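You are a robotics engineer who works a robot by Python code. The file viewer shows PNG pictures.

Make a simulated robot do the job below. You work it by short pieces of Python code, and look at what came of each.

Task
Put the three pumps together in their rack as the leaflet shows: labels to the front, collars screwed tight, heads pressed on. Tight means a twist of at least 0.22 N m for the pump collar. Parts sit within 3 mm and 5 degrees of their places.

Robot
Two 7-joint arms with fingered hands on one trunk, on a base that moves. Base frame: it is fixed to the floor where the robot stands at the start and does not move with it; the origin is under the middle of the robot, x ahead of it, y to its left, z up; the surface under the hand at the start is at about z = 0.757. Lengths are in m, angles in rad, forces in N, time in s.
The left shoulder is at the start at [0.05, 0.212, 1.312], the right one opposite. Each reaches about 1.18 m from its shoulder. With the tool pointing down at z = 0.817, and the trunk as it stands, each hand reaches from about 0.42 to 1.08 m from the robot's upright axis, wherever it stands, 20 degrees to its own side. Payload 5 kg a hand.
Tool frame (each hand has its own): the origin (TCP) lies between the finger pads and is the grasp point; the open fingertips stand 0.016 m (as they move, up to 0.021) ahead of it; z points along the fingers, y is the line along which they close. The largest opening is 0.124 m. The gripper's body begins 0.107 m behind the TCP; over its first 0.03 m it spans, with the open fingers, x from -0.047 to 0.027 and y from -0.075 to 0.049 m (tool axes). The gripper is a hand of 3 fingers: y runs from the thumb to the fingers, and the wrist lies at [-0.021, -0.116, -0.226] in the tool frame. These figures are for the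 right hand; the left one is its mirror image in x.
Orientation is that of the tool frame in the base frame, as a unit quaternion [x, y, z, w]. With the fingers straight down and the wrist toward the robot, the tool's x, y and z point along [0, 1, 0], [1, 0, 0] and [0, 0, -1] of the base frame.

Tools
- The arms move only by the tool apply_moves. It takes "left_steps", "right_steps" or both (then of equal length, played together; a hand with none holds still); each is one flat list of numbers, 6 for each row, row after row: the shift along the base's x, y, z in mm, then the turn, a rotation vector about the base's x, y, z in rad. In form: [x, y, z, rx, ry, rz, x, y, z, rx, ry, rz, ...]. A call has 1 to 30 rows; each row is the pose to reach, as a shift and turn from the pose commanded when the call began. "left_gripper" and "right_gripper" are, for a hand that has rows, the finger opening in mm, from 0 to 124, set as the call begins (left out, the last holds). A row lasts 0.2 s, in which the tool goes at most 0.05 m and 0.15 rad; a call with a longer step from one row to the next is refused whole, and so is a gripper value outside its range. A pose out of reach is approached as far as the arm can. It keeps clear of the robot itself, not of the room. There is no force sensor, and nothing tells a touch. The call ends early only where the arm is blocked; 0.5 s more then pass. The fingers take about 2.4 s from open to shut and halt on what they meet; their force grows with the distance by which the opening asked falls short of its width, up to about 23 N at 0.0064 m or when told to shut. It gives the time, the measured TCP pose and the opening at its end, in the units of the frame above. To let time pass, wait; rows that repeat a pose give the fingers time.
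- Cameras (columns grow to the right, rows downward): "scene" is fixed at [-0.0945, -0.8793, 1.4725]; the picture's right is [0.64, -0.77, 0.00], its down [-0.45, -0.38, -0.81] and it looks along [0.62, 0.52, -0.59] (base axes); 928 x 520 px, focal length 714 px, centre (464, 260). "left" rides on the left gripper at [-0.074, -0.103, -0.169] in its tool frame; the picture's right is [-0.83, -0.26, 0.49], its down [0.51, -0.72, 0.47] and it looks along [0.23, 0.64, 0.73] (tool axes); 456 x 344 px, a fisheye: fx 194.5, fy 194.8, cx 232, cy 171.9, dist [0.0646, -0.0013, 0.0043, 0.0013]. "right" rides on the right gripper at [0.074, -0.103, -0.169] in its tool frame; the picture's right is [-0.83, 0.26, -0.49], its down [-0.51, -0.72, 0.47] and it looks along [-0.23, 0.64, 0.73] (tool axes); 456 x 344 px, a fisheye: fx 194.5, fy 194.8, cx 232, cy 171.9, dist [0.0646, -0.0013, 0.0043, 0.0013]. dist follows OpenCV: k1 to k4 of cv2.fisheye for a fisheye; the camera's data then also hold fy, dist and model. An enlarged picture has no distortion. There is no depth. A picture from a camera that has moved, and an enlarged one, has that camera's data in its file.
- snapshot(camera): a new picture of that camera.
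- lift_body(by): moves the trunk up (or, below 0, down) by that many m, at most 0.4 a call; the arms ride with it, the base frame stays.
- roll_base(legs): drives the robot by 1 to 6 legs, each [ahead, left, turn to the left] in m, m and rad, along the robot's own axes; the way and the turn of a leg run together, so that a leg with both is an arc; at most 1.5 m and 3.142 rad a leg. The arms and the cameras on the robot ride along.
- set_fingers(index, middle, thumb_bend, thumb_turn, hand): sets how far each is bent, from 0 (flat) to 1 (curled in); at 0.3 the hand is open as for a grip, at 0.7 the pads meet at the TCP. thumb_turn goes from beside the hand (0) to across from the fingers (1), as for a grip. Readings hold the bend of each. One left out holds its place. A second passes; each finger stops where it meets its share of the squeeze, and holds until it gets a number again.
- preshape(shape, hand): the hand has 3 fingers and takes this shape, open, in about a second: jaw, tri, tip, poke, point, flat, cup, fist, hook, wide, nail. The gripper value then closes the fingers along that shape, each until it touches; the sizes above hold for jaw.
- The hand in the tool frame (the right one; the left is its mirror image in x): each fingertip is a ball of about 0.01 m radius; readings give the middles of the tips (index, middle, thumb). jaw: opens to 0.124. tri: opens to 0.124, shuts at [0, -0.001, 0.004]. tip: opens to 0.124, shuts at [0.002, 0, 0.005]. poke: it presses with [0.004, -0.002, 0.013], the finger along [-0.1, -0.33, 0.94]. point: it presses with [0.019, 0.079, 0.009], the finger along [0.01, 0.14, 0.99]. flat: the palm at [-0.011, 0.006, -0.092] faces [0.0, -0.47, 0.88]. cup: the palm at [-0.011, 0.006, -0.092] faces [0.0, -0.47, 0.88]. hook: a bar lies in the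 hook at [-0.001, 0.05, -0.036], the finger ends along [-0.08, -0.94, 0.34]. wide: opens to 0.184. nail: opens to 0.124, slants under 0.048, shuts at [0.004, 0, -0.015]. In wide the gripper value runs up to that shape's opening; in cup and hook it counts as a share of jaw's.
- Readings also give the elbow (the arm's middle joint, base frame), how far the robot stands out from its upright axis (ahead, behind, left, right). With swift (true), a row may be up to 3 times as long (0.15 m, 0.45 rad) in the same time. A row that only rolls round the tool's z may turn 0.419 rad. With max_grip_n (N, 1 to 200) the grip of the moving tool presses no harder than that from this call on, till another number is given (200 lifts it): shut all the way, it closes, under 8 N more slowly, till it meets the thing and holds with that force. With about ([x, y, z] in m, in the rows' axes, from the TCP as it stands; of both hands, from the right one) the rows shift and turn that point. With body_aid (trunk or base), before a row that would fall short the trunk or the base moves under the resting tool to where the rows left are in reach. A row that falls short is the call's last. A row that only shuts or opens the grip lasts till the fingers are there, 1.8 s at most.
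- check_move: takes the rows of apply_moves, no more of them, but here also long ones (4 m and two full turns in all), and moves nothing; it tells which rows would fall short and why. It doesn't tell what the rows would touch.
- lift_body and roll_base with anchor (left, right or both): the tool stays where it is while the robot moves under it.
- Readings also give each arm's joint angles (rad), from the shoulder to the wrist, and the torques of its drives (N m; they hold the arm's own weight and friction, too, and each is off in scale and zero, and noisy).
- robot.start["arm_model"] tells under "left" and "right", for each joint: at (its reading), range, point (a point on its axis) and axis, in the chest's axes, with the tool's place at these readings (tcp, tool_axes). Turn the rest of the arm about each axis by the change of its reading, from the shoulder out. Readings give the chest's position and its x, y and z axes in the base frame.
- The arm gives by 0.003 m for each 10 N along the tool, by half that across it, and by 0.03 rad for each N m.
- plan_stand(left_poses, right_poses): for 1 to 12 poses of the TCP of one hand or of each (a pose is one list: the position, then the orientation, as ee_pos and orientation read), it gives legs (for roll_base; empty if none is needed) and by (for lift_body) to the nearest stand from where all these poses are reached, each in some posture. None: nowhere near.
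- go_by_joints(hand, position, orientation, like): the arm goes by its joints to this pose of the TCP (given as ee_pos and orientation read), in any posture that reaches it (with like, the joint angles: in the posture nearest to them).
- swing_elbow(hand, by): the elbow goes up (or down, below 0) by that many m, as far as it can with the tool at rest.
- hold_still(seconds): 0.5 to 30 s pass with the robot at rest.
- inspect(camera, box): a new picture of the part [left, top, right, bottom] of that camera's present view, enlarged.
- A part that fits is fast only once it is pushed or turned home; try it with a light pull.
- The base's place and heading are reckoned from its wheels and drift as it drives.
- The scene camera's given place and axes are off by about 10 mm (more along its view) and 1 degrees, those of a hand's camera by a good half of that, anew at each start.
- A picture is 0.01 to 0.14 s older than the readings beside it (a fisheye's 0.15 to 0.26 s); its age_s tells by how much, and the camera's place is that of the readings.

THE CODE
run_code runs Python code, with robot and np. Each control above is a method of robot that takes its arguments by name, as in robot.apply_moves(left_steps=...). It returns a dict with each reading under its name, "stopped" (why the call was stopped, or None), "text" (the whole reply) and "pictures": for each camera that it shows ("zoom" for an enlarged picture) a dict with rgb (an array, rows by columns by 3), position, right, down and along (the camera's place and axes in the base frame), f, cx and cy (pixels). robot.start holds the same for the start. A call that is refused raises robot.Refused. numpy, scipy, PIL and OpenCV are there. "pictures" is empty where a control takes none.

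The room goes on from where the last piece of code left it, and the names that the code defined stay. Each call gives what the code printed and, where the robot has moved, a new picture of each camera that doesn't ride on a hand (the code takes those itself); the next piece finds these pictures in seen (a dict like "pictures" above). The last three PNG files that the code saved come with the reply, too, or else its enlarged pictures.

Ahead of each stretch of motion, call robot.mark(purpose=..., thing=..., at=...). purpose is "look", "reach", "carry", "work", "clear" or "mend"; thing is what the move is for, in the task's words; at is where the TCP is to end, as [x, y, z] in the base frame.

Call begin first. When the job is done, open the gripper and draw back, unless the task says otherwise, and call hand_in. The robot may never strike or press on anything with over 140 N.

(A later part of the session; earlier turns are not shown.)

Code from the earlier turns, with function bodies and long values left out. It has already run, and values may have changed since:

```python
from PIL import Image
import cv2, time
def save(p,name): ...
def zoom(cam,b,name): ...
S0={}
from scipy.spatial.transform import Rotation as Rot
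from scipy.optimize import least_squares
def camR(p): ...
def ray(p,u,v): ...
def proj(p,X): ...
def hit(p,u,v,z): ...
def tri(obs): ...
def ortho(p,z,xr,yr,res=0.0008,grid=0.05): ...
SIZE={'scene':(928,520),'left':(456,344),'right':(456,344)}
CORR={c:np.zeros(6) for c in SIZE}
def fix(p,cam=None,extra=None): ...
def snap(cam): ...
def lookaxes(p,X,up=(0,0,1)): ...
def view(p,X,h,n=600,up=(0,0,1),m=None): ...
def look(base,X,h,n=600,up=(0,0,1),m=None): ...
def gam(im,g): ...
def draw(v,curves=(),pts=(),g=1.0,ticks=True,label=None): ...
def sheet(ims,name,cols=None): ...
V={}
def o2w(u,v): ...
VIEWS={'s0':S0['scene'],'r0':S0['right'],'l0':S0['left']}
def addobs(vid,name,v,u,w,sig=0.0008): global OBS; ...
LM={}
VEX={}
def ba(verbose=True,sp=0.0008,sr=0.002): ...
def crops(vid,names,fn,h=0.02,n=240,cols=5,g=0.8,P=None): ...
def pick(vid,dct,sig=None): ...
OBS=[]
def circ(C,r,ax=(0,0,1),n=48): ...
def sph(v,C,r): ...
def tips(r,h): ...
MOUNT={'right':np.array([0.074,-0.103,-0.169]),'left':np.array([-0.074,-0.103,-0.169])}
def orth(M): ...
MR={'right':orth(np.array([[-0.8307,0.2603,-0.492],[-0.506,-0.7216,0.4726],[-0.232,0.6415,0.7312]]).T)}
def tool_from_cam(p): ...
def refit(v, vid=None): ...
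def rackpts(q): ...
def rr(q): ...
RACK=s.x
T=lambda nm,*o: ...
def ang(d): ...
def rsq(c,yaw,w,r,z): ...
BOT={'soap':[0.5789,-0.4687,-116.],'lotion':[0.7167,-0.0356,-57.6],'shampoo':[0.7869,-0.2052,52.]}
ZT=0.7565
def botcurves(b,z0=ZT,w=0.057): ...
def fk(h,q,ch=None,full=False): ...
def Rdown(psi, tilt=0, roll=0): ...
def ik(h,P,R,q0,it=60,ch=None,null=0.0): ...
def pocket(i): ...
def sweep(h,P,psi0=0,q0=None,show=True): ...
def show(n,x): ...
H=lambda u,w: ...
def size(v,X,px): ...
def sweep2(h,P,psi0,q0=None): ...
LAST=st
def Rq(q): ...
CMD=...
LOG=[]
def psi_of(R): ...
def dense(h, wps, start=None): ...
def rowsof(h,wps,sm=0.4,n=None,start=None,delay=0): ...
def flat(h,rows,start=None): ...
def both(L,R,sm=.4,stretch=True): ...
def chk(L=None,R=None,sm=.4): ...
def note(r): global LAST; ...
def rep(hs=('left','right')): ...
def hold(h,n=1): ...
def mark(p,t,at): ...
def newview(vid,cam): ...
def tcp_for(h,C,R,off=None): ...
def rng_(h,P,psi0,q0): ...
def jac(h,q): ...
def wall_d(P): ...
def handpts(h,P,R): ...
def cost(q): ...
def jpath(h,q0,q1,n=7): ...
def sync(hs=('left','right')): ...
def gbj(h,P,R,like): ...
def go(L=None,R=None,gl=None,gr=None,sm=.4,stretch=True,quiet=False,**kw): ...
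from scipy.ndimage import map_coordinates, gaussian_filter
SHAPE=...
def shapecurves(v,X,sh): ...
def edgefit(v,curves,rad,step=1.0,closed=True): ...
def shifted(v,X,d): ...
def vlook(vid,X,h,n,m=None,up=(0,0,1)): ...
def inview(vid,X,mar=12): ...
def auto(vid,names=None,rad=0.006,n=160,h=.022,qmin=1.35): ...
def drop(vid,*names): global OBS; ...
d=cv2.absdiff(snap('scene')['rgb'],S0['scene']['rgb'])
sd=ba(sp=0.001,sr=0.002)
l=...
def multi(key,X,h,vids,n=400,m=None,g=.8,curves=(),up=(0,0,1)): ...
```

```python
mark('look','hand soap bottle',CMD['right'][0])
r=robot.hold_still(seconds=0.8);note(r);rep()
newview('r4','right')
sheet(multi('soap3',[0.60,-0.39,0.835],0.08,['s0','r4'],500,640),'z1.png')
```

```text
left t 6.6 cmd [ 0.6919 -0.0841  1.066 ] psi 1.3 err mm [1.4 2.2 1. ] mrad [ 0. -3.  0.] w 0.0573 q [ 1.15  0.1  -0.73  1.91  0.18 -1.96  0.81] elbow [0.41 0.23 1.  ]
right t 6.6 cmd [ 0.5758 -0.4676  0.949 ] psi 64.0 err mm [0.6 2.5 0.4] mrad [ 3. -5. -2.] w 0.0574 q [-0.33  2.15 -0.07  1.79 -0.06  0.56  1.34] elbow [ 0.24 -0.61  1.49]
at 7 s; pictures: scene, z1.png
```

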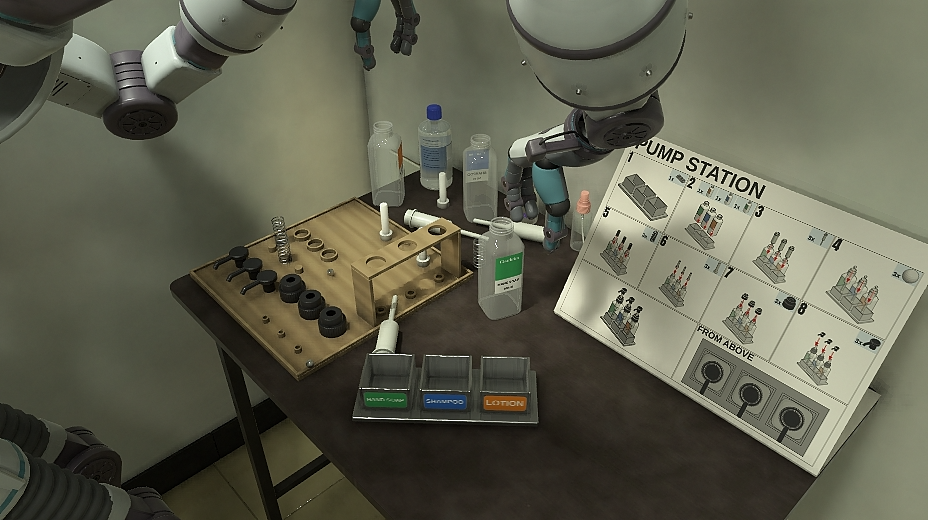

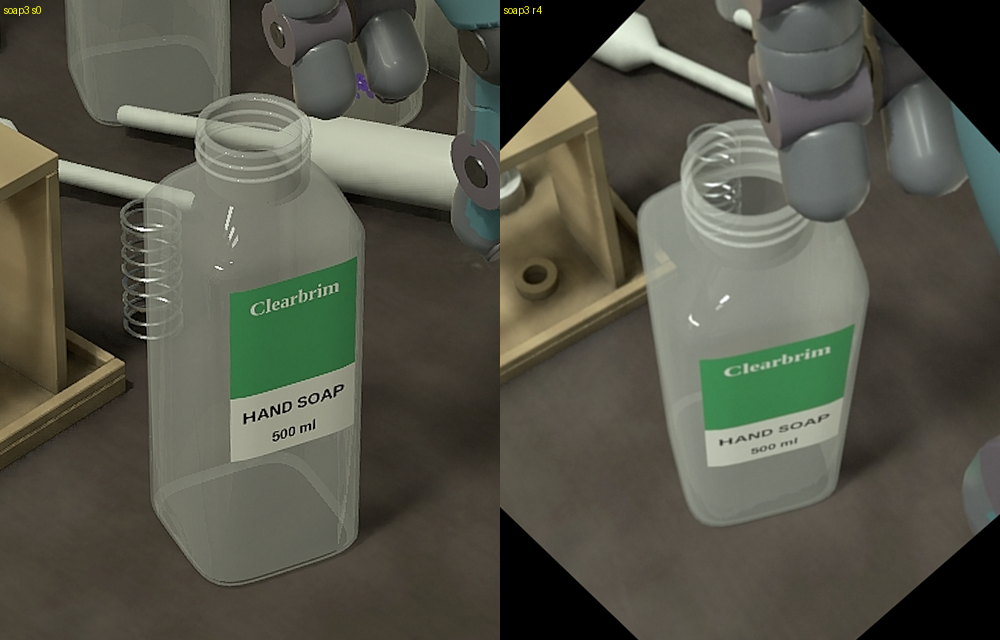

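```python
top=show('top',T('soap3',('s0',253.5,122),('r4',249,165)))
l=[show('lab',T('soap3',('s0',*a_),('r4',b_[0]-500,b_[1]))) for a_,b_ in[((230,293),(700,359)),((356,256),(853,324)),((231,461),(707,467)),((353,423),(838,437))]]
print(ang(l[1]-l[0])-90,ang(l[3]-l[2])-90)
BOT['soap']=[top[0],top[1],(ang(l[1]-l[0])+ang(l[3]-l[2]))/2-90]
def botcurves(b,z0=ZT,w=0.055):
    c=b[:2];y=np.radians(b[2])
    return [(rsq(c,y,w,0.010,z0+.001),(255,0,0)),(rsq(c,y,w,0.010,z0+0.122),(255,0,0)),(circ([*c,z0+0.1585],0.0172),(0,255,0))]
sheet([draw(V[('soap3',k)],botcurves(BOT['soap']),g=.8) for k in['s0','r4']],'z1.png')
for t,c,r_ in LOG: print(t,{h:np.round((np.array(r_[h+'_ee_pos'])-c[h][0])*1000,1) for h in c})
```

```text
top [ 0.5956 -0.3946  0.915 ] [0.1, 0.1]
lab [ 0.5633 -0.4095  0.8759] [0.3, 0.3]
lab [ 0.6004 -0.4302  0.8768] [0.1, 0.1]
lab [ 0.5625 -0.4101  0.811 ] [0.1, 0.1]
lab [ 0.5999 -0.4312  0.8119] [0.4, 0.4]
-119.1067245119013 -119.46278755321238
1.2 {'left': array([-26.8, -42.9, 118. ]), 'right': array([-118.4,  -60.2,   72.4])}
3.4 {'left': array([0., 0., 0.]), 'right': array([0., 0., 0.])}
5.6 {'left': array([1.1, 2.4, 1.3]), 'right': array([0.5, 2.6, 0.7])}
at 7 s; pictures: z1.png
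```

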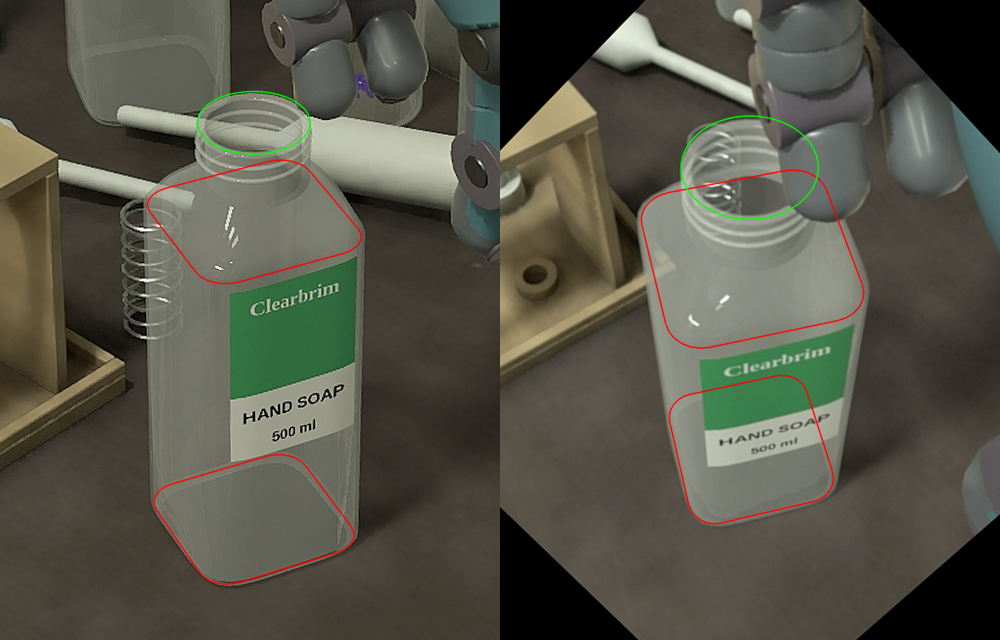

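```python
def true_tool(vid):
    p=VIEWS[vid];h=p['cam'];c=CORR[h]
    Rm=MR[h]@Rot.from_rotvec(c[3:]).as_matrix();Pm=MOUNT[h]+MR[h]@c[:3]
    Rt=camR(p)@Rm.T;return p['position']-Rt@Pm,Rt
def err(vid):
    h=VIEWS[vid]['cam'];P,R=true_tool(vid);e=P-CMD[h][0];er=Rot.from_matrix(R@CMD[h][1].T).as_rotvec()
    print(vid,'camera says true-cmd mm',np.round(e*1000,1),'mrad',np.round(er*1000,1));return e,er
err('r3');err('r4')
E={'right':np.array([0.0008,0.001,0.]),'left':np.array([.0008,.0026,.001])}
Rs=Rdown(61)
G=tcp_for('right',[*BOT['soap'][:2],0.905],Rs)-E['right']
mark('reach','hand soap bottle',G)
r=go(R=[(G+[0,0,.04],Rs,.15),(G,Rs,.08)],sm=.3)
newview('r5','right');err('r5')
def tipsnow(vid,h=None):
    h=h or VIEWS[vid]['cam'];P,R=true_tool(vid);return P+np.array(LAST[h+'_fingertips'])@R.T
Tn=tipsnow('r5');ims=[]
for vid in['s0','r5']:
    v=vlook(vid,[*BOT['soap'][:2],.9],.06,500);ims.append(draw(v,botcurves(BOT['soap'])+[(sph(v,t,.01),(255,255,0)) for t in Tn],g=.8))
sheet(ims,'z0.png')
```

```text
r3 camera says true-cmd mm [ 0.9  0.7 -0.4] mrad [ 1.9 -3.1  0.8]
r4 camera says true-cmd mm [ 1.4  0.6 -0.6] mrad [ 1.1 -3.1 -0.2]
7 rows
right t 8.3 cmd [ 0.5921 -0.3942  0.909 ] psi 61.0 err mm [-2.1  0.4  2.3] mrad [ 1.  4. -3.] w 0.0574 q [-0.5   2.21  0.07  1.86  0.    0.37  1.38] elbow [ 0.28 -0.6   1.48]
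r5 camera says true-cmd mm [-0.9  0.5  2.2] mrad [-1.   2.1 -4.2]
at 8 s; pictures: scene, z0.png
```

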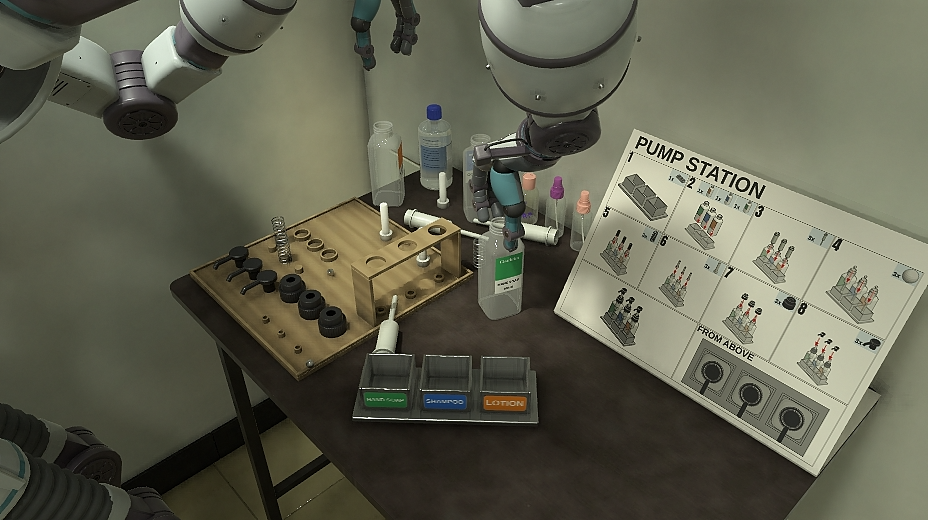

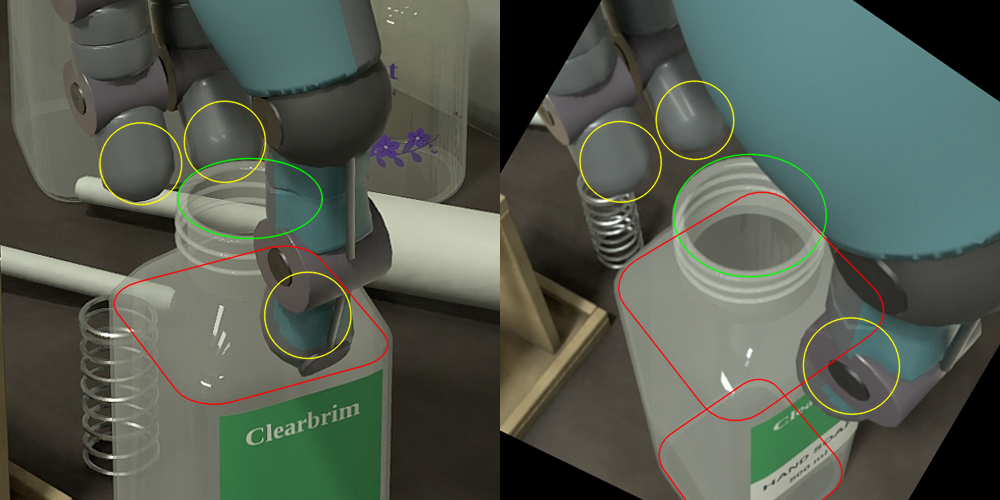

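```python
a=refit(V['s_rack'],'s0'); b=refit(V['r_rack'],'r0')
s_=least_squares(rr,RACK);RACK=s_.x;print(RACK,np.degrees(RACK[2]));FRONT=np.degrees(RACK[2])
def grip(h,w,n=None,dP=(0,0,0),rows=1):
    kw={'max_grip_n':n} if n else {}
    wp={'rows':[(CMD[h][0]+np.array(dP),CMD[h][1])]*rows}
    r=go(**{'L' if h=='left' else 'R':wp,'gl' if h=='left' else 'gr':w},quiet=True,**kw)
    print('t',r['time_s'],'w',r[h+'_gripper_width'],'tips',r[h+'_fingertips']);return r
r=grip('right',0,14)
r=LAST
assert r['right_gripper_width']>0.025
Rp=Rdown(61+FRONT-BOT['soap'][2])
G=CMD['right'][0].copy()
H0=tcp_for('right',[*pocket(0),0.905+0.8067+0.014-0.7565],Rp)-E['right']
mark('carry','hand soap bottle',H0-[0,0,.055])
r=go(R=[(G+[0,0,.025],Rs,.08),(G+[-.03,0,.085],Rs,.18),(H0+[0.02,0,.02],Rp,.2),(H0,Rp,.08)],sm=.4)
newview('r6','right');err('r6')
def rackcurves(q=None,inner=True):
    q=RACK if q is None else q;P=rackpts(q);o=[]
    for i in range(3):
        c=P[4*i:4*i+4];o.append((np.r_[c,c[:1]],(0,255,255)))
    return o
ims=[]
for vid in['s0','r6']:
    v=vlook(vid,[*pocket(0),.875],.075,500,760);V[('h',vid)]=v;ims.append(draw(v,botcurves([*pocket(0),FRONT],z0=.8207)+rackcurves(),g=.8))
sheet(ims,'z0.png')
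```

```text
[ 0.3959 -0.456  -2.499   0.078   0.0655  0.8066] -143.18244885227287
t 10.4 w 0.0264 tips [[0.0099, 0.0197, 0.0052], [-0.0162, 0.0216, 0.005], [0.0012, -0.0258, 0.0029]]
13 rows
right t 13.4 cmd [ 0.3466 -0.3922  0.9732] psi 37.1 err mm [-0.3  0.8  0.6] mrad [ 0.  0. -4.] w 0.0238 q [ 0.43  2.15 -0.9   2.49  0.   -0.05  1.4 ] elbow [ 0.05 -0.63  1.55]
r6 camera says true-cmd mm [ 0.  -0.6  1.6] mrad [-1.4 -2.5 -1. ]
at 13 s; pictures: scene, z0.png
```

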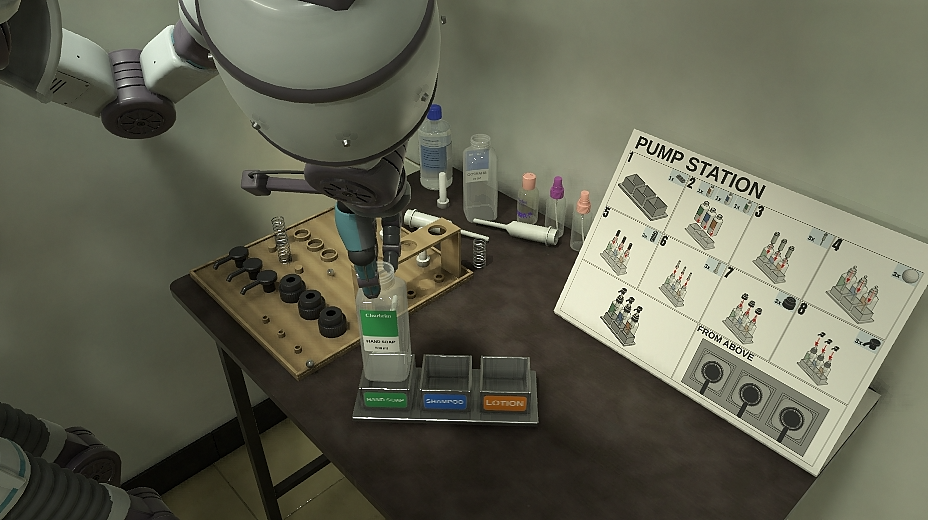

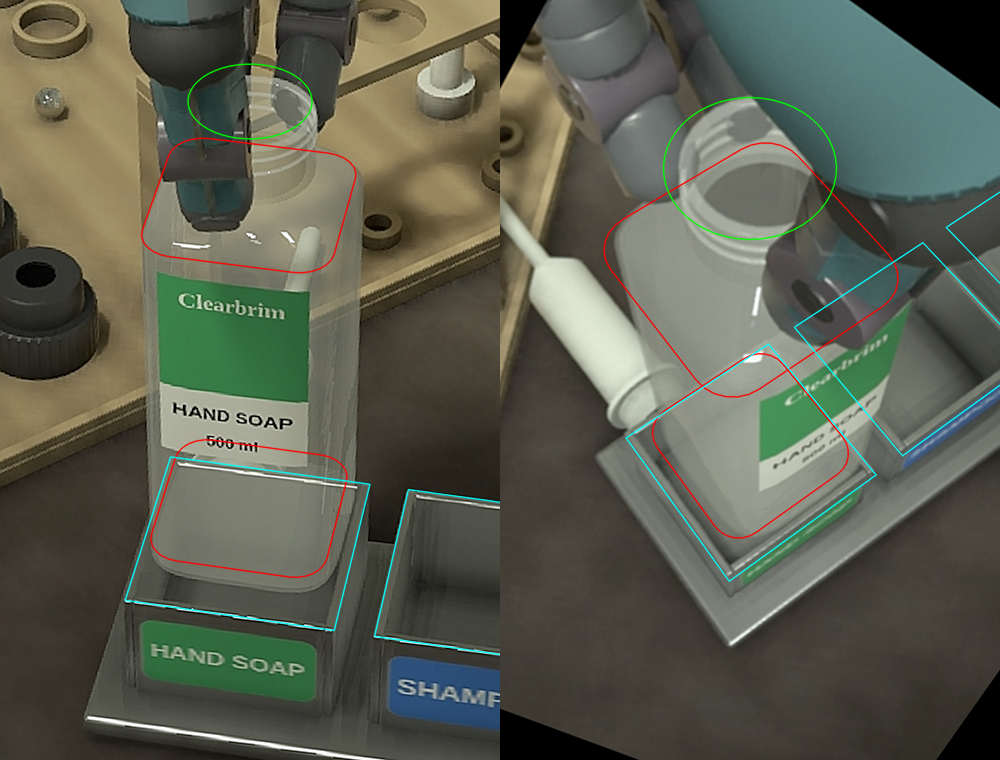

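```python
LAB=np.array([[.0286,-.0212,.1198],[.0286,.0212,.1198],[.0286,-.0212,.0548],[.0286,.0212,.0548],[0,0,.1585]])
def fitpose(model,obs,P0,R0,prior=None):
    def f(x):
        R=Rot.from_rotvec(x[3:]).as_matrix()@R0;o=[]
        for v,k,u,w in obs:
            X=x[:3]+R@model[k];o+=list((proj(v,X)-[u+.5,w+.5])*np.linalg.norm(X-v['position'])/v['f']*1000)
        if prior is not None: o+=list(prior(x[:3],R))
        return o
    s=least_squares(f,np.r_[P0,0,0,0],x_scale=.001);return s.x[:3],Rot.from_rotvec(s.x[3:]).as_matrix()@R0,np.round(s.fun,1)
def Rz(d): return Rot.from_euler('z',d,degrees=True).as_matrix()
def botc(P,R):
    return [(P+rsq([0,0],0,.056,.011,z)@R.T,(255,0,0)) for z in(.001,.122)]+[(P+circ([0,0,.1585],.0172)@R.T,(0,255,0))]
def botreport(P,R,i):
    d=np.r_[pocket(i),0]-P;print('bottom',P,'to pocket mm',np.round(d[:2]*1000,1),'above rim',round((P[2]-RACK[5])*1000,1),'tilt mrad',np.round(R[:2,2]*1000),'yaw err',round((ang(R[:,0])-FRONT+180)%360-180,1))
a,b=V[('h','s0')],V[('h','r6')]
obs=[(a,0,157,272),(a,1,310,286),(a,2,162,447),(a,3,307,467),(b,0,259,398),(b,1,409,305),(b,2,259,490),(b,3,378,419)]
Pb,Rb,res_=fitpose(LAB,obs,[*pocket(0),.817],Rz(FRONT));print(res_);botreport(Pb,Rb,0)
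sheet([draw(v,botc(Pb,Rb)+rackcurves(),g=.8) for v in(a,b)],'z0.png')
print(LAST['right_fingertips'],LAST['right_bend'])
```

```text
[ 1.6 -1.1  0.2  1.   1.2 -1.2  0.1 -0.7 -0.7  1.1 -0.8  0.7  0.3  1.9  0.1 -0.2]
bottom [ 0.3473 -0.3994  0.8184] to pocket mm [1.9 5.8] above rim 11.7 tilt mrad [26. 25.] yaw err -1.7
[[0.0091, 0.0192, 0.0049], [-0.0162, 0.0216, 0.005], [0.0012, -0.0258, 0.0029]] [0.64, 0.63, 0.6, 1.0]
at 13 s; pictures: z0.png
```

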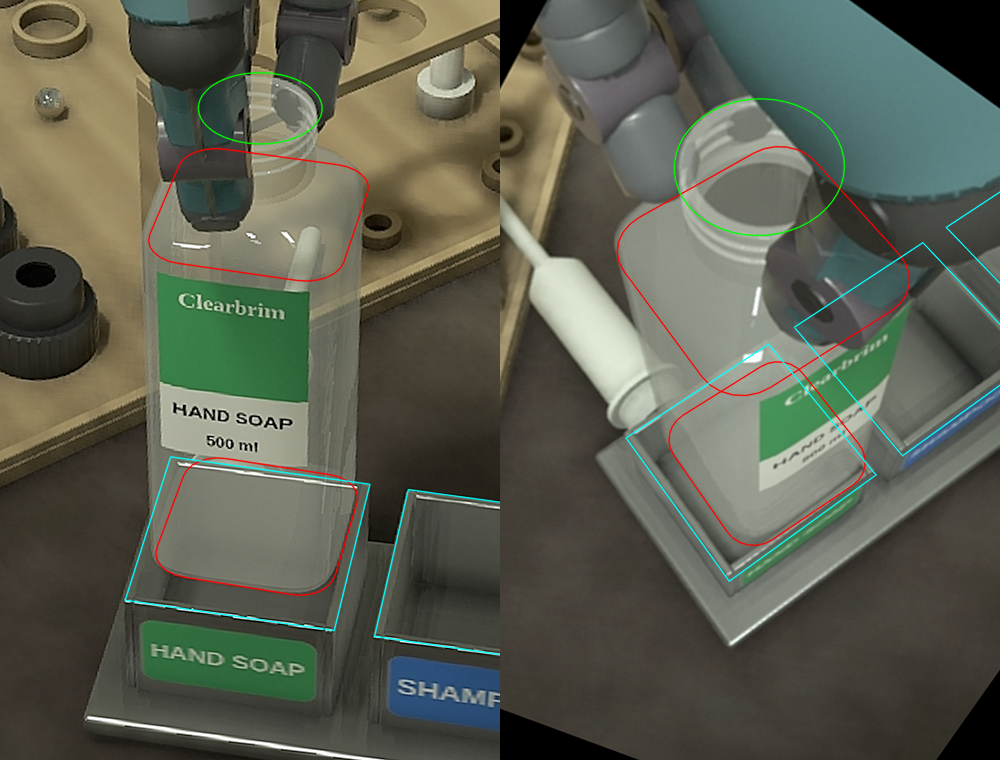

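```python
def localize(vid,sp=.0012,sr=.003,quiet=False):
    ol=[o for o in OBS if o[0]==vid and o[1] in LM];p=VIEWS[vid];P,R=p['raw'];c0=CORR[p['cam']]
    if not ol: print('no landmarks');return
    X=np.array([LM[o[1]] for o in ol]);D=np.array([o[2] for o in ol])
    def f(x,det=False):
        c=c0+x;R2=R@Rot.from_rotvec(c[3:]).as_matrix();d=(X-P-R@c[:3])@R2;n=np.linalg.norm(d,axis=1)[:,None];e=(d/n-D)*n
        if det: return np.linalg.norm(e,axis=1)*1000
        return np.r_[(e/.0003).ravel(),x[:3]/sp,x[3:]/sr]
    x=least_squares(f,np.zeros(6),loss='cauchy',f_scale=2.5,x_scale=.001).x
    VEX[vid]=x;VIEWS[vid]=fix(p,extra=x)
    if not quiet: print(vid,'VEX',np.round(x*1000,1),{o[1]:round(float(e),1) for o,e in zip(ol,f(x,True))})
ims=auto('r6');localize('r6');err('r6')
b=refit(b,'r6')
obs=[(a,0,157,272),(a,1,310,286),(a,2,162,447),(a,3,307,467),(b,0,259,398),(b,1,409,305),(b,2,259,490),(b,3,378,419)]
Pb,Rb,res_=fitpose(LAB,obs,[*pocket(0),.817],Rz(FRONT));print(res_);botreport(Pb,Rb,0)
sheet(ims,'z1.png',8)
ims=[]
for vid in['s0','r6']:
    v=vlook(vid,[*pocket(0),.815],.05,600,600);V[('h2',vid)]=v;ims.append(draw(v,g=.8))
sheet(ims,'z0.png')
```

```text
r6 VEX [-1.2  0.6  0.1 -1.5 -1.   3.6] {'ring1': 0.1, 'ring2': 0.1, 'ring3': 0.1, 'holeF': 0.3, 'holeM': 0.0, 'holeN': 0.2, 'ballA': 0.0, 'ballB': 0.3, 'ballC': 0.7, 'peg2': 0.1, 'pegB3': 0.1, 'collar3': 0.2, 'collar2': 0.1, 'collar1': 0.1}
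r6 camera says true-cmd mm [-1.2 -0.6  0.4] mrad [ 0.2 -0.2 -3.9]
[ 0.8 -0.6 -0.5  1.5  0.4 -0.8 -0.7 -0.1 -0.5  0.4 -0.4 -0.3  0.6  1.1  0.4 -1.2]
bottom [ 0.3462 -0.3993  0.8184] to pocket mm [3.  5.7] above rim 11.7 tilt mrad [27. 24.] yaw err -1.8
at 13 s; pictures: z1.png, z0.png
```

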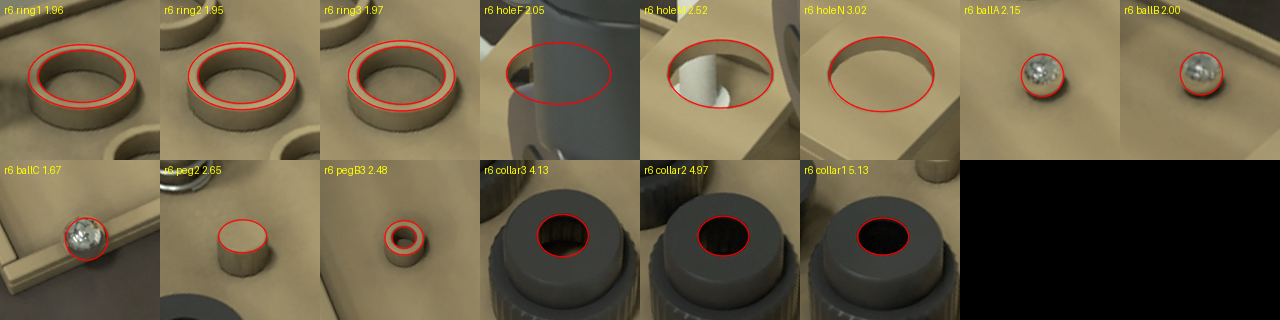

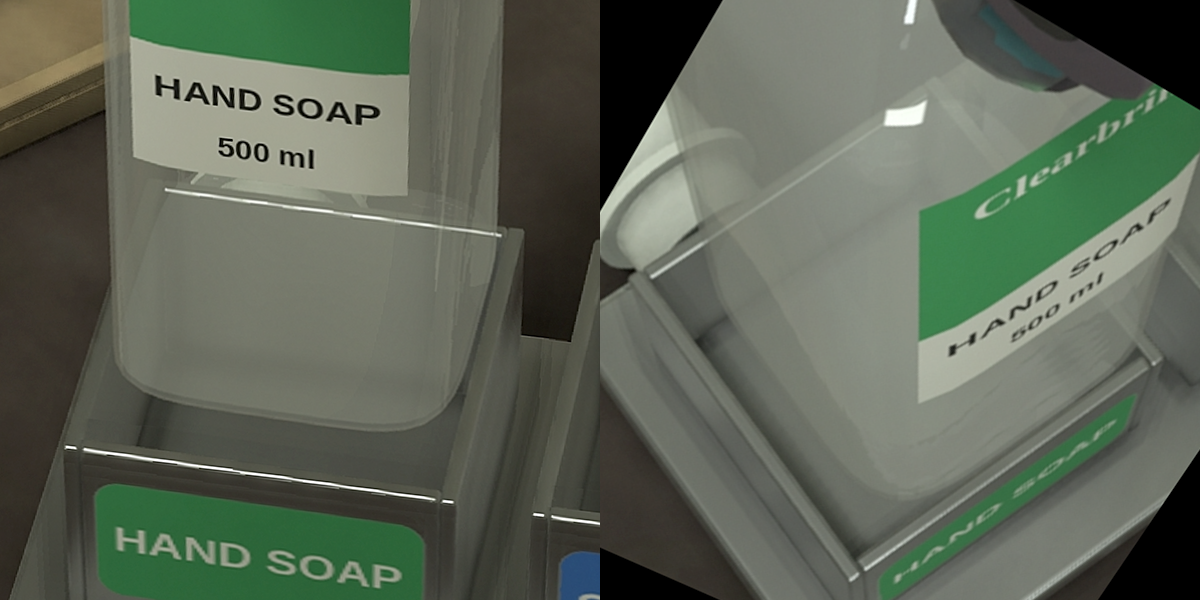

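```python
a2,b2=V[('h2','s0')],V[('h2','r6')]
obs=[(a,0,157,272),(a,1,310,286),(a2,2,133,158),(a2,3,407,195),(b2,0,319,211),(b,1,409,305),(b2,2,319,404),(b2,3,579,236)]
Pb,Rb,res_=fitpose(LAB,obs,[*pocket(0),.817],Rz(FRONT));print(res_);botreport(Pb,Rb,0)
for k in range(4): print(tri([(v,u+.5,w+.5) for v,kk,u,w in obs if kk==k]))
sheet([draw(v,botc(Pb,Rb)+rackcurves(),g=.8) for v in(a2,b2)],'z0.png')
```

```text
[ 0.5 -0.4 -0.7  1.2  0.8 -0.6 -0.4 -0.5 -0.1  0.1 -0.4 -0.4  0.8  0.6 -0.3  0.1]
bottom [ 0.3466 -0.399   0.819 ] to pocket mm [2.6 5.5] above rim 12.4 tilt mrad [17. 23.] yaw err -0.9
(array([ 0.3128, -0.3958,  0.9393]), [np.float64(0.4), np.float64(0.4)])
(array([ 0.3377, -0.4305,  0.941 ]), [np.float64(0.8), np.float64(0.8)])
(array([ 0.3125, -0.3963,  0.8729]), [np.float64(0.6), np.float64(0.6)])
(array([ 0.3371, -0.432 ,  0.8742]), [np.float64(0.1), np.float64(0.1)])
at 13 s; pictures: z0.png
```

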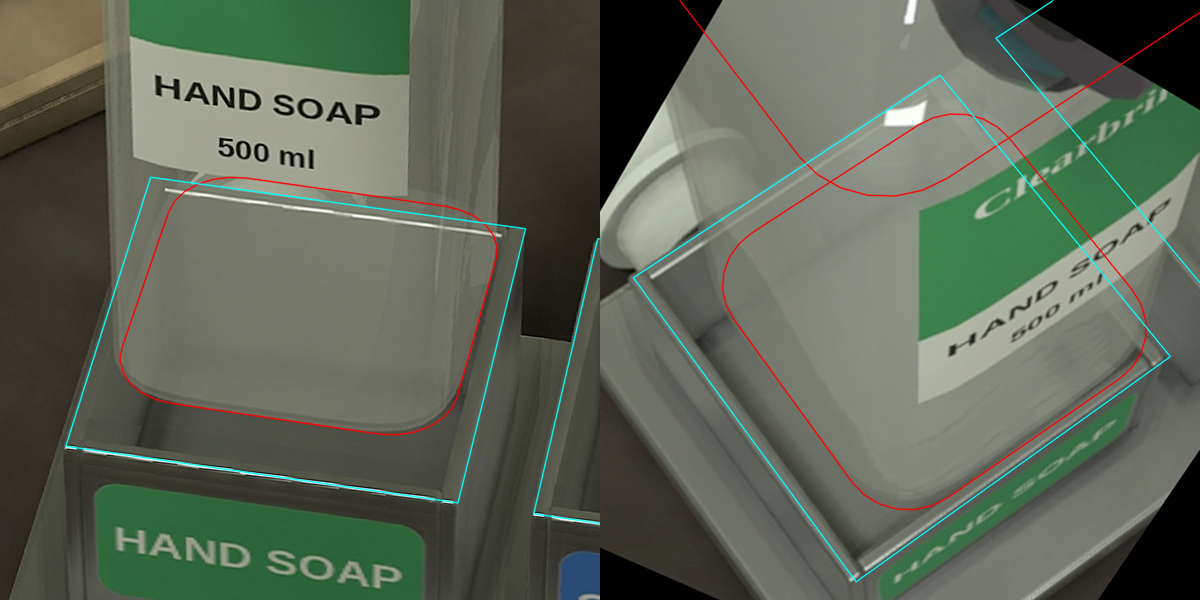

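```python
def corrected(h,Ppart,dxy,tilt=(0,0),dyaw=0):
    # turn the hand about the part's point so that its axis comes upright, and shift it
    D=Rot.from_rotvec([tilt[1],-tilt[0],np.radians(dyaw)]).as_matrix()
    P,R=CMD[h];Ppart=np.array(Ppart)
    return Ppart+D@(P-Ppart)+np.r_[dxy,0],D@R
P1,R1=corrected('right',[.3473,-.3975,.8195],(.002,.0039),(.009,.014),1.3)
r=go(R=[(P1-[0,0,.004],R1,.02),(P1-[0,0,.02],R1,.03),(P1-[0,0,.053],R1,.05)],sm=.2)
newview('r7','right');auto('r7');localize('r7');err('r7')
ims=[]
for vid in['s0','r7']:
    v=vlook(vid,[*pocket(0),.845],.075,500,640);ims.append(draw(v,botc(np.r_[pocket(0),.766],Rz(FRONT))+rackcurves(),g=.8))
sheet(ims,'z0.png');print(r['right_joint torques'])
```

```text
9 rows
right t 15.6 cmd [ 0.3471 -0.3904  0.9202] psi 38.4 err mm [-1.4  2.6  2.1] mrad [-2.  1. -4.] w 0.0239 q [ 0.39  2.02 -0.92  2.45 -0.04 -0.11  1.34] elbow [ 0.06 -0.65  1.5 ]
r7 VEX [-1.4  0.8 -0.5 -0.6 -1.1  2.1] {'ring1': 0.1, 'ring2': 0.1, 'ring3': 0.1, 'holeF': 6.4, 'holeM': 0.1, 'holeN': 0.1, 'ballA': 0.1, 'ballB': 0.3, 'ballC': 1.8, 'peg2': 0.0, 'pegB3': 0.2, 'collar3': 0.1, 'collar2': 0.1, 'collar1': 0.1}
r7 camera says true-cmd mm [-2.4  1.   2.3] mrad [-5.5  0.9 -4.1]
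[6.37, 35.53, 9.57, 3.42, -0.56, 0.1, 0.64]
at 16 s; pictures: scene, z0.png
```

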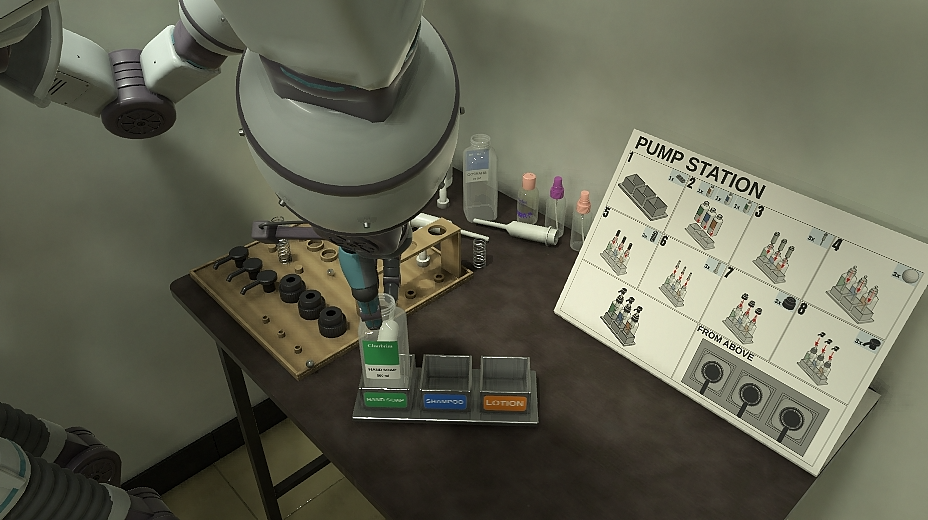

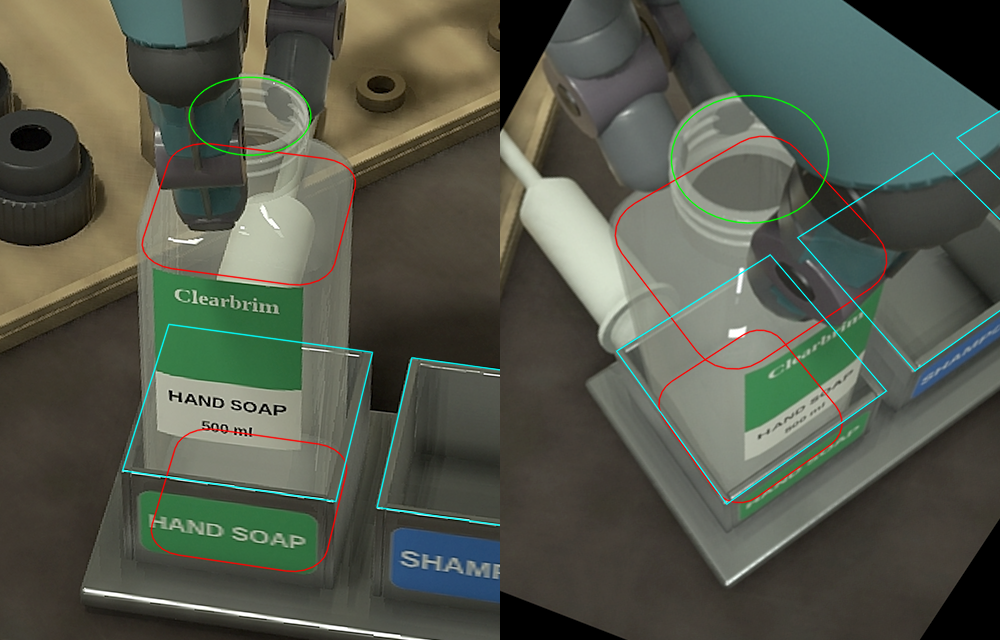

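```python
P,R=CMD['right']
mark('clear','hand soap bottle',P+[0,0,.06])
r=go(R={'rows':[(P,R)]*3+rowsof('right',[(P+[0,0,.06],R,.15)],.3)},gr=58)
# how do the arm's own choices compare with least joint motion?
q=np.array(LAST['right_joint angles'])
Rv=Rdown(10);Pv=np.array([.70,-.36,1.0])
for seed in ([1.4,1.1,-1.3,1.7,1.0,-.9,.7],[1.6,1.2,-1.5,1.7,1.0,-.9,.7]):
    qv,e,er=ik('right',Pv,Rv,seed);print(np.round(qv,2),e,er);jpath('right',q,qv,7)
```

```text
7 rows
right t 18.6 cmd [ 0.3471 -0.3904  0.9802] psi 38.4 err mm [-1.1  1.6  1.6] mrad [-6. -2. -4.] w 0.057 q [ 0.45  2.16 -0.9   2.5   0.02 -0.03  1.38] elbow [ 0.04 -0.62  1.56]
[ 1.49  1.23 -1.26  1.94  1.05 -0.99  0.63] 3.099856163581114e-07 7.931994158229036e-07
[ 0.35 -0.39  0.98] psi 38 z [ 0.01  0.01 -1.  ] elbow [ 0.04 -0.63  1.56] wrist [ 0.27 -0.48  1.21]  low 0.98
[ 0.43 -0.43  0.98] psi 27 z [ 0.16 -0.01 -0.99] elbow [ 0.02 -0.66  1.49] wrist [ 0.3  -0.5   1.19]  low 0.97
[ 0.5  -0.46  0.97] psi 18 z [ 0.22 -0.04 -0.97] elbow [ 0.02 -0.68  1.41] wrist [ 0.34 -0.5   1.17]  low 0.96
[ 0.56 -0.47  0.97] psi 11 z [ 0.23 -0.04 -0.97] elbow [ 0.04 -0.69  1.35] wrist [ 0.4  -0.5   1.16]  low 0.95
[ 0.61 -0.45  0.96] psi 6 z [ 0.18 -0.03 -0.98] elbow [ 0.09 -0.69  1.29] wrist [ 0.46 -0.48  1.17]  low 0.95
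[ 0.66 -0.41  0.97] psi 6 z [ 0.1  -0.01 -0.99] elbow [ 0.15 -0.68  1.26] wrist [ 0.53 -0.45  1.19]  low 0.96
[ 0.7  -0.36  1.  ] psi 10 z [-0. -0. -1.] elbow [ 0.23 -0.65  1.25] wrist [ 0.59 -0.4   1.23]  low 0.99
[ 1.66  1.24 -1.46  1.94  1.07 -0.93  0.66] 2.667481311288839e-07 1.4510343772409394e-06
[ 0.35 -0.39  0.98] psi 38 z [ 0.01  0.01 -1.  ] elbow [ 0.04 -0.63  1.56] wrist [ 0.27 -0.48  1.21]  low 0.98
[ 0.42 -0.43  0.98] psi 26 z [ 0.15 -0.   -0.99] elbow [ 0.01 -0.66  1.49] wrist [ 0.29 -0.5   1.19]  low 0.97
[ 0.49 -0.46  0.97] psi 16 z [ 0.21 -0.01 -0.98] elbow [ 0.01 -0.68  1.41] wrist [ 0.34 -0.51  1.17]  low 0.95
[ 0.55 -0.46  0.96] psi 9 z [ 0.21 -0.01 -0.98] elbow [ 0.04 -0.69  1.35] wrist [ 0.39 -0.5   1.16]  low 0.94
[ 0.6  -0.45  0.96] psi 6 z [ 0.17  0.01 -0.99] elbow [ 0.09 -0.69  1.3 ] wrist [ 0.45 -0.48  1.16]  low 0.94
[ 0.66 -0.41  0.97] psi 6 z [ 0.09  0.02 -1.  ] elbow [ 0.16 -0.68  1.27] wrist [ 0.52 -0.45  1.18]  low 0.96
[ 0.7  -0.36  1.  ] psi 10 z [-0. -0. -1.] elbow [ 0.23 -0.65  1.27] wrist [ 0.59 -0.4   1.23]  low 0.99
at 19 s; pictures: scene
```

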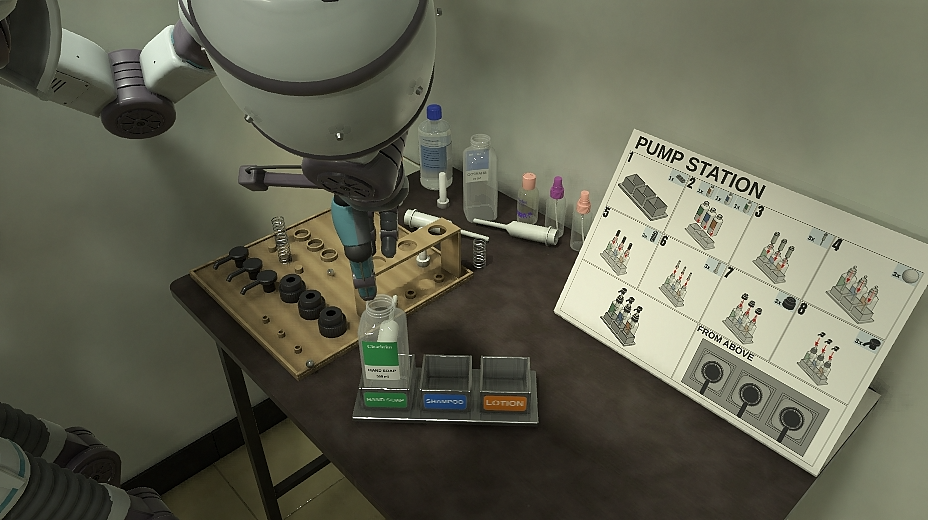

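```python
qv,e,er=ik('right',Pv,Rv,[1.4,1.1,-1.3,1.7,1.0,-.9,.7])
mark('reach','shampoo bottle',[*BOT['shampoo'][:2],.908])
r=gbj('right',Pv,Rv,qv);print(np.round(qv,2));print(r['text'][-600:])
newview('r8','right')
sheet([draw(VIEWS['r8'],g=.8).resize((912,688),Image.LANCZOS)],'z0.png')
```

```text
right t 22.5 cmd [ 0.7  -0.36  1.  ] psi 10.0 err mm [ 0.  -1.   0.2] mrad [ 3. -3. -3.] w 0.0574 q [ 1.42  1.23 -1.17  1.94  1.04 -1.01  0.61] elbow [ 0.22 -0.65  1.23]
[ 1.49  1.23 -1.26  1.94  1.05 -0.99  0.63]
: 0.0574
right_shape: jaw
right_bend: [0.51, 0.51, 0.51, 1.0]
right_fingertips: [[0.0088, 0.0386, 0.0046], [-0.0162, 0.0384, 0.0052], [0.001, -0.0402, 0.0021]]
right_joint angles: [1.422, 1.225, -1.173, 1.943, 1.044, -1.012, 0.613]
right_joint torques: [25.38, 17.0, 18.95, 3.0, -0.98, 0.96, 0.61]
right_elbow: [0.2238, -0.6527, 1.2343]
trunk travel left (down, up): [-0.499, 0.064]
robot x, y, heading: [-0.0034, -0.0011, 0.001]
stands out: [0.786, 0.26, 0.321, 0.738]
chest position: [0.0308, 0.0001, 1.3194]
chest axes: [[0.9421, -0.0027, -0.3353], [0.0029, 1.0, 0.0001], [0.3353, -0.001, 0.9421]]
at 23 s; pictures: scene, z0.png
```

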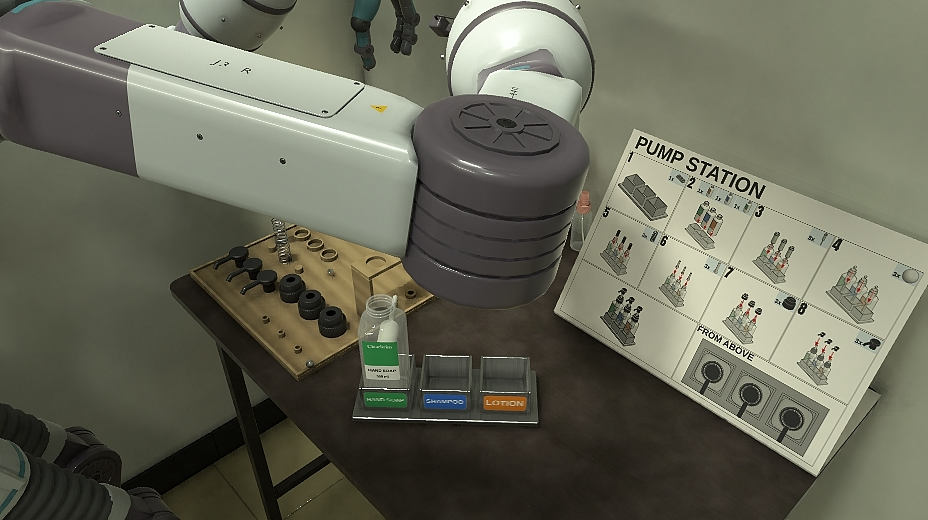

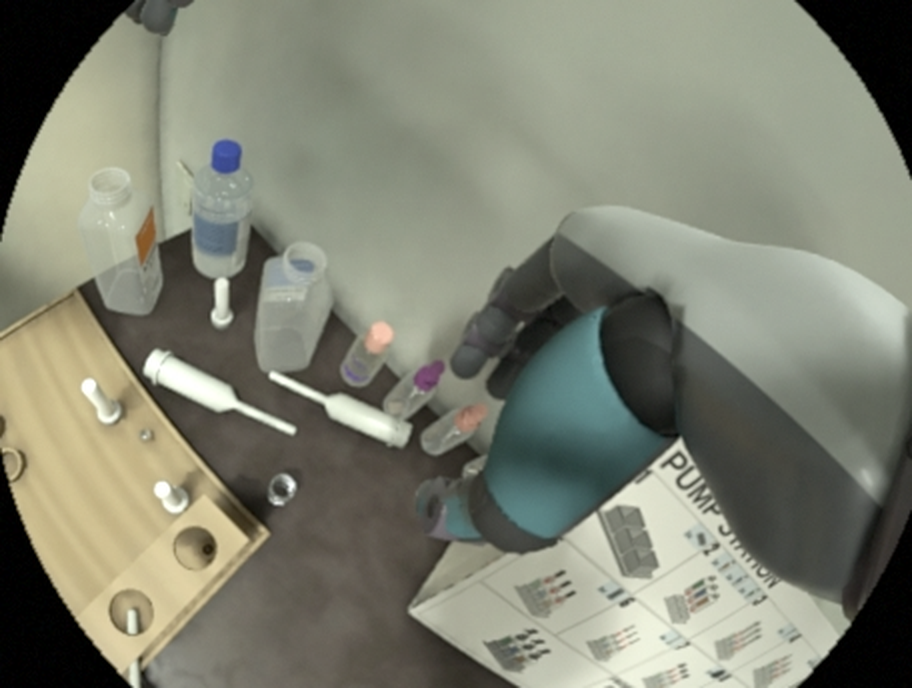

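```python
ims=auto('r8');localize('r8');err('r8')
mark('mend','left elbow away from the side wall',CMD['left'][0])
r=robot.swing_elbow(hand='left',by=-0.02);note(r);print(r['stopped']);rep();print(r['stands out'],r['robot x, y, heading'],r['left_joint torques'])
qL=np.array(r['left_joint angles'])
qP=np.array([0.40,-0.05,-0.05,2.33,0.3,-1.3,0.2]);jpath('left',qL,qP)
```

```text
r8 VEX [ -0.5   0.3   1.1   0.9 -10.7  -3. ] {'holeF': 0.1, 'holeM': 0.3, 'ballB': 0.4}
r8 camera says true-cmd mm [ 0.3  0.5 -1.5] mrad [4.8 6.5 7.1]
None
left t 23.2 cmd [ 0.6919 -0.0841  1.066 ] psi 1.3 err mm [0.7 0.7 1.8] mrad [-1. -1. -0.] w 0.0573 q [ 1.1   0.04 -0.66  1.91  0.09 -1.97  0.72] elbow [0.4  0.2  0.98]
right t 23.2 cmd [ 0.7  -0.36  1.  ] psi 10.0 err mm [-0.2 -1.5 -0.2] mrad [ 3. -3. -3.] w 0.0574 q [ 1.42  1.23 -1.17  1.94  1.04 -1.01  0.61] elbow [ 0.22 -0.65  1.23]
[0.786, 0.26, 0.293, 0.739] [-0.0034, -0.0011, 0.001] [36.07, -5.86, 9.35, 10.54, -0.76, 1.42, 0.29]
[ 0.69 -0.08  1.07] psi 1 z [ 0.02 -0.01 -1.  ] elbow [0.4  0.21 0.98] wrist [ 0.57 -0.06  1.29] wall 0.125 0.367 0.363 low 1.06
[ 0.68 -0.08  1.05] psi -4 z [ 0.03 -0.13 -0.99] elbow [0.36 0.2  0.95] wrist [ 0.56 -0.02  1.27] wall 0.134 0.331 0.331 low 1.05
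[ 0.67 -0.07  1.04] psi -6 z [ 0.06 -0.24 -0.97] elbow [0.32 0.2  0.91] wrist [0.55 0.02 1.24] wall 0.143 0.293 0.293 low 1.03
[ 0.66 -0.05  1.03] psi -7 z [ 0.11 -0.34 -0.93] elbow [0.27 0.19 0.89] wrist [0.53 0.06 1.22] wall 0.153 0.254 0.254 low 1.02
[ 0.65 -0.02  1.02] psi -6 z [ 0.17 -0.41 -0.9 ] elbow [0.22 0.19 0.86] wrist [0.51 0.1  1.19] wall 0.162 0.215 0.215 low 1.01
[0.64 0.02 1.01] psi -3 z [ 0.26 -0.45 -0.86] elbow [0.17 0.19 0.85] wrist [0.48 0.14 1.16] wall 0.173 0.178 0.178 low 0.99
[0.62 0.06 1.  ] psi 1 z [ 0.35 -0.45 -0.82] elbow [0.11 0.18 0.84] wrist [0.44 0.18 1.13] wall 0.183 0.144 0.144 low 0.98
at 23 s; pictures: scene, 214_zoom.png, 215_zoom.png, 216_zoom.png
```

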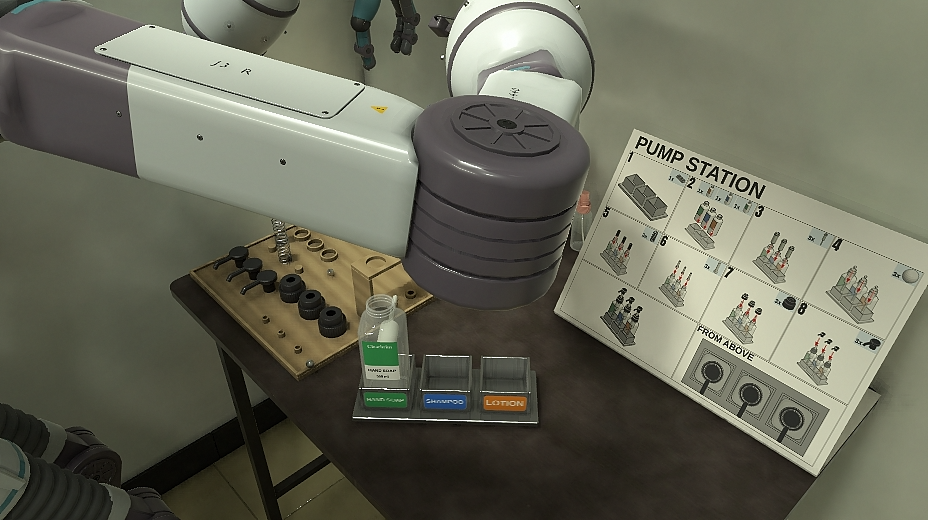

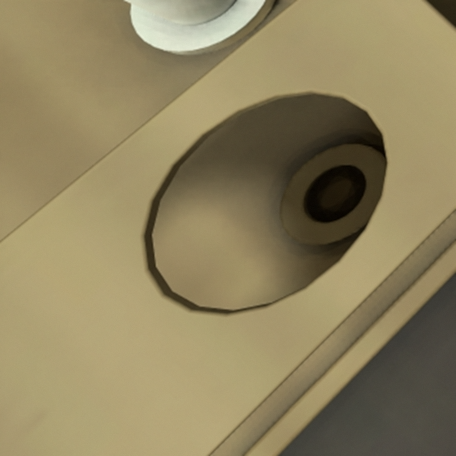

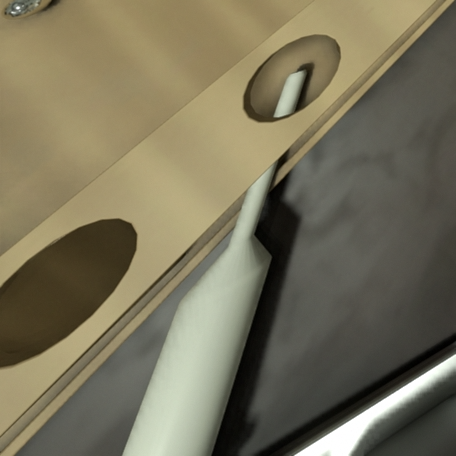

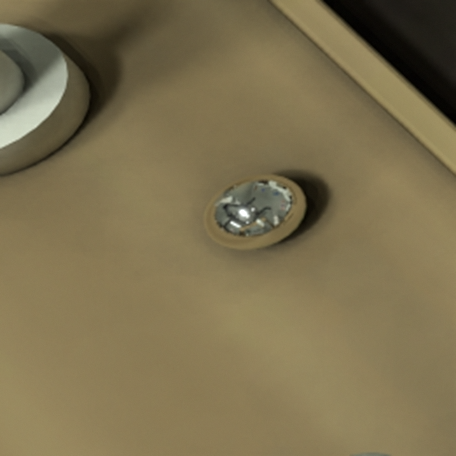

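```python
def blank(): Image.new('RGB',(8,8)).save('z0.png')
qP=np.array([0.36,-0.05,-0.04,2.33,0.12,-1.35,0.0]);jpath('left',qL,qP,5)
P,R=fk('left',qP);print(handpts('left',P,R))
mark('mend','left arm away from the side wall',P)
r=gbj('left',P,R,qP);print(r['stands out'],r['robot x, y, heading'])
newview('l9','left');draw(VIEWS['l9'],g=.8).resize((684,516),Image.LANCZOS).save('z0.png')
```

```text
[ 0.69 -0.08  1.07] psi 1 z [ 0.02 -0.01 -1.  ] elbow [0.4  0.21 0.98] wrist [ 0.57 -0.06  1.29] wall 0.125 0.367 0.363 low 1.06
[ 0.68 -0.07  1.04] psi -5 z [ 0.05 -0.14 -0.99] elbow [0.33 0.2  0.93] wrist [ 0.55 -0.    1.25] wall 0.139 0.311 0.311 low 1.03
[ 0.67 -0.03  1.01] psi -8 z [ 0.12 -0.22 -0.97] elbow [0.26 0.19 0.88] wrist [0.53 0.06 1.21] wall 0.154 0.252 0.252 low 1.00
[0.65 0.04 0.98] psi -7 z [ 0.23 -0.24 -0.94] elbow [0.18 0.19 0.85] wrist [0.49 0.12 1.16] wall 0.169 0.194 0.194 low 0.96
[0.61 0.12 0.95] psi -4 z [ 0.33 -0.17 -0.93] elbow [0.09 0.19 0.83] wrist [0.43 0.18 1.12] wall 0.185 0.141 0.141 low 0.93
[[0.663  0.1123 0.9664]
 [0.5696 0.1196 0.9314]
 [0.6218 0.1291 1.051 ]
 [0.5537 0.1501 1.0657]
 [0.4524 0.0802 1.084 ]
 [0.4333 0.1842 1.1196]]
STOPPED stopped (left hand): the arm was blocked; the commanded pose is now the measured one
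left t 24.7 cmd [ 0.7012 -0.0458  1.0394] psi 2.4 err mm [0. 0. 0.] mrad [0. 0. 0.] w 0.0576 q [ 1.04  0.14 -0.66  1.97  0.09 -1.86  0.75] elbow [0.38 0.26 0.96]
[0.786, 0.26, 0.338, 0.739] [-0.0034, -0.0011, 0.001]
at 25 s; pictures: scene, z0.png
```

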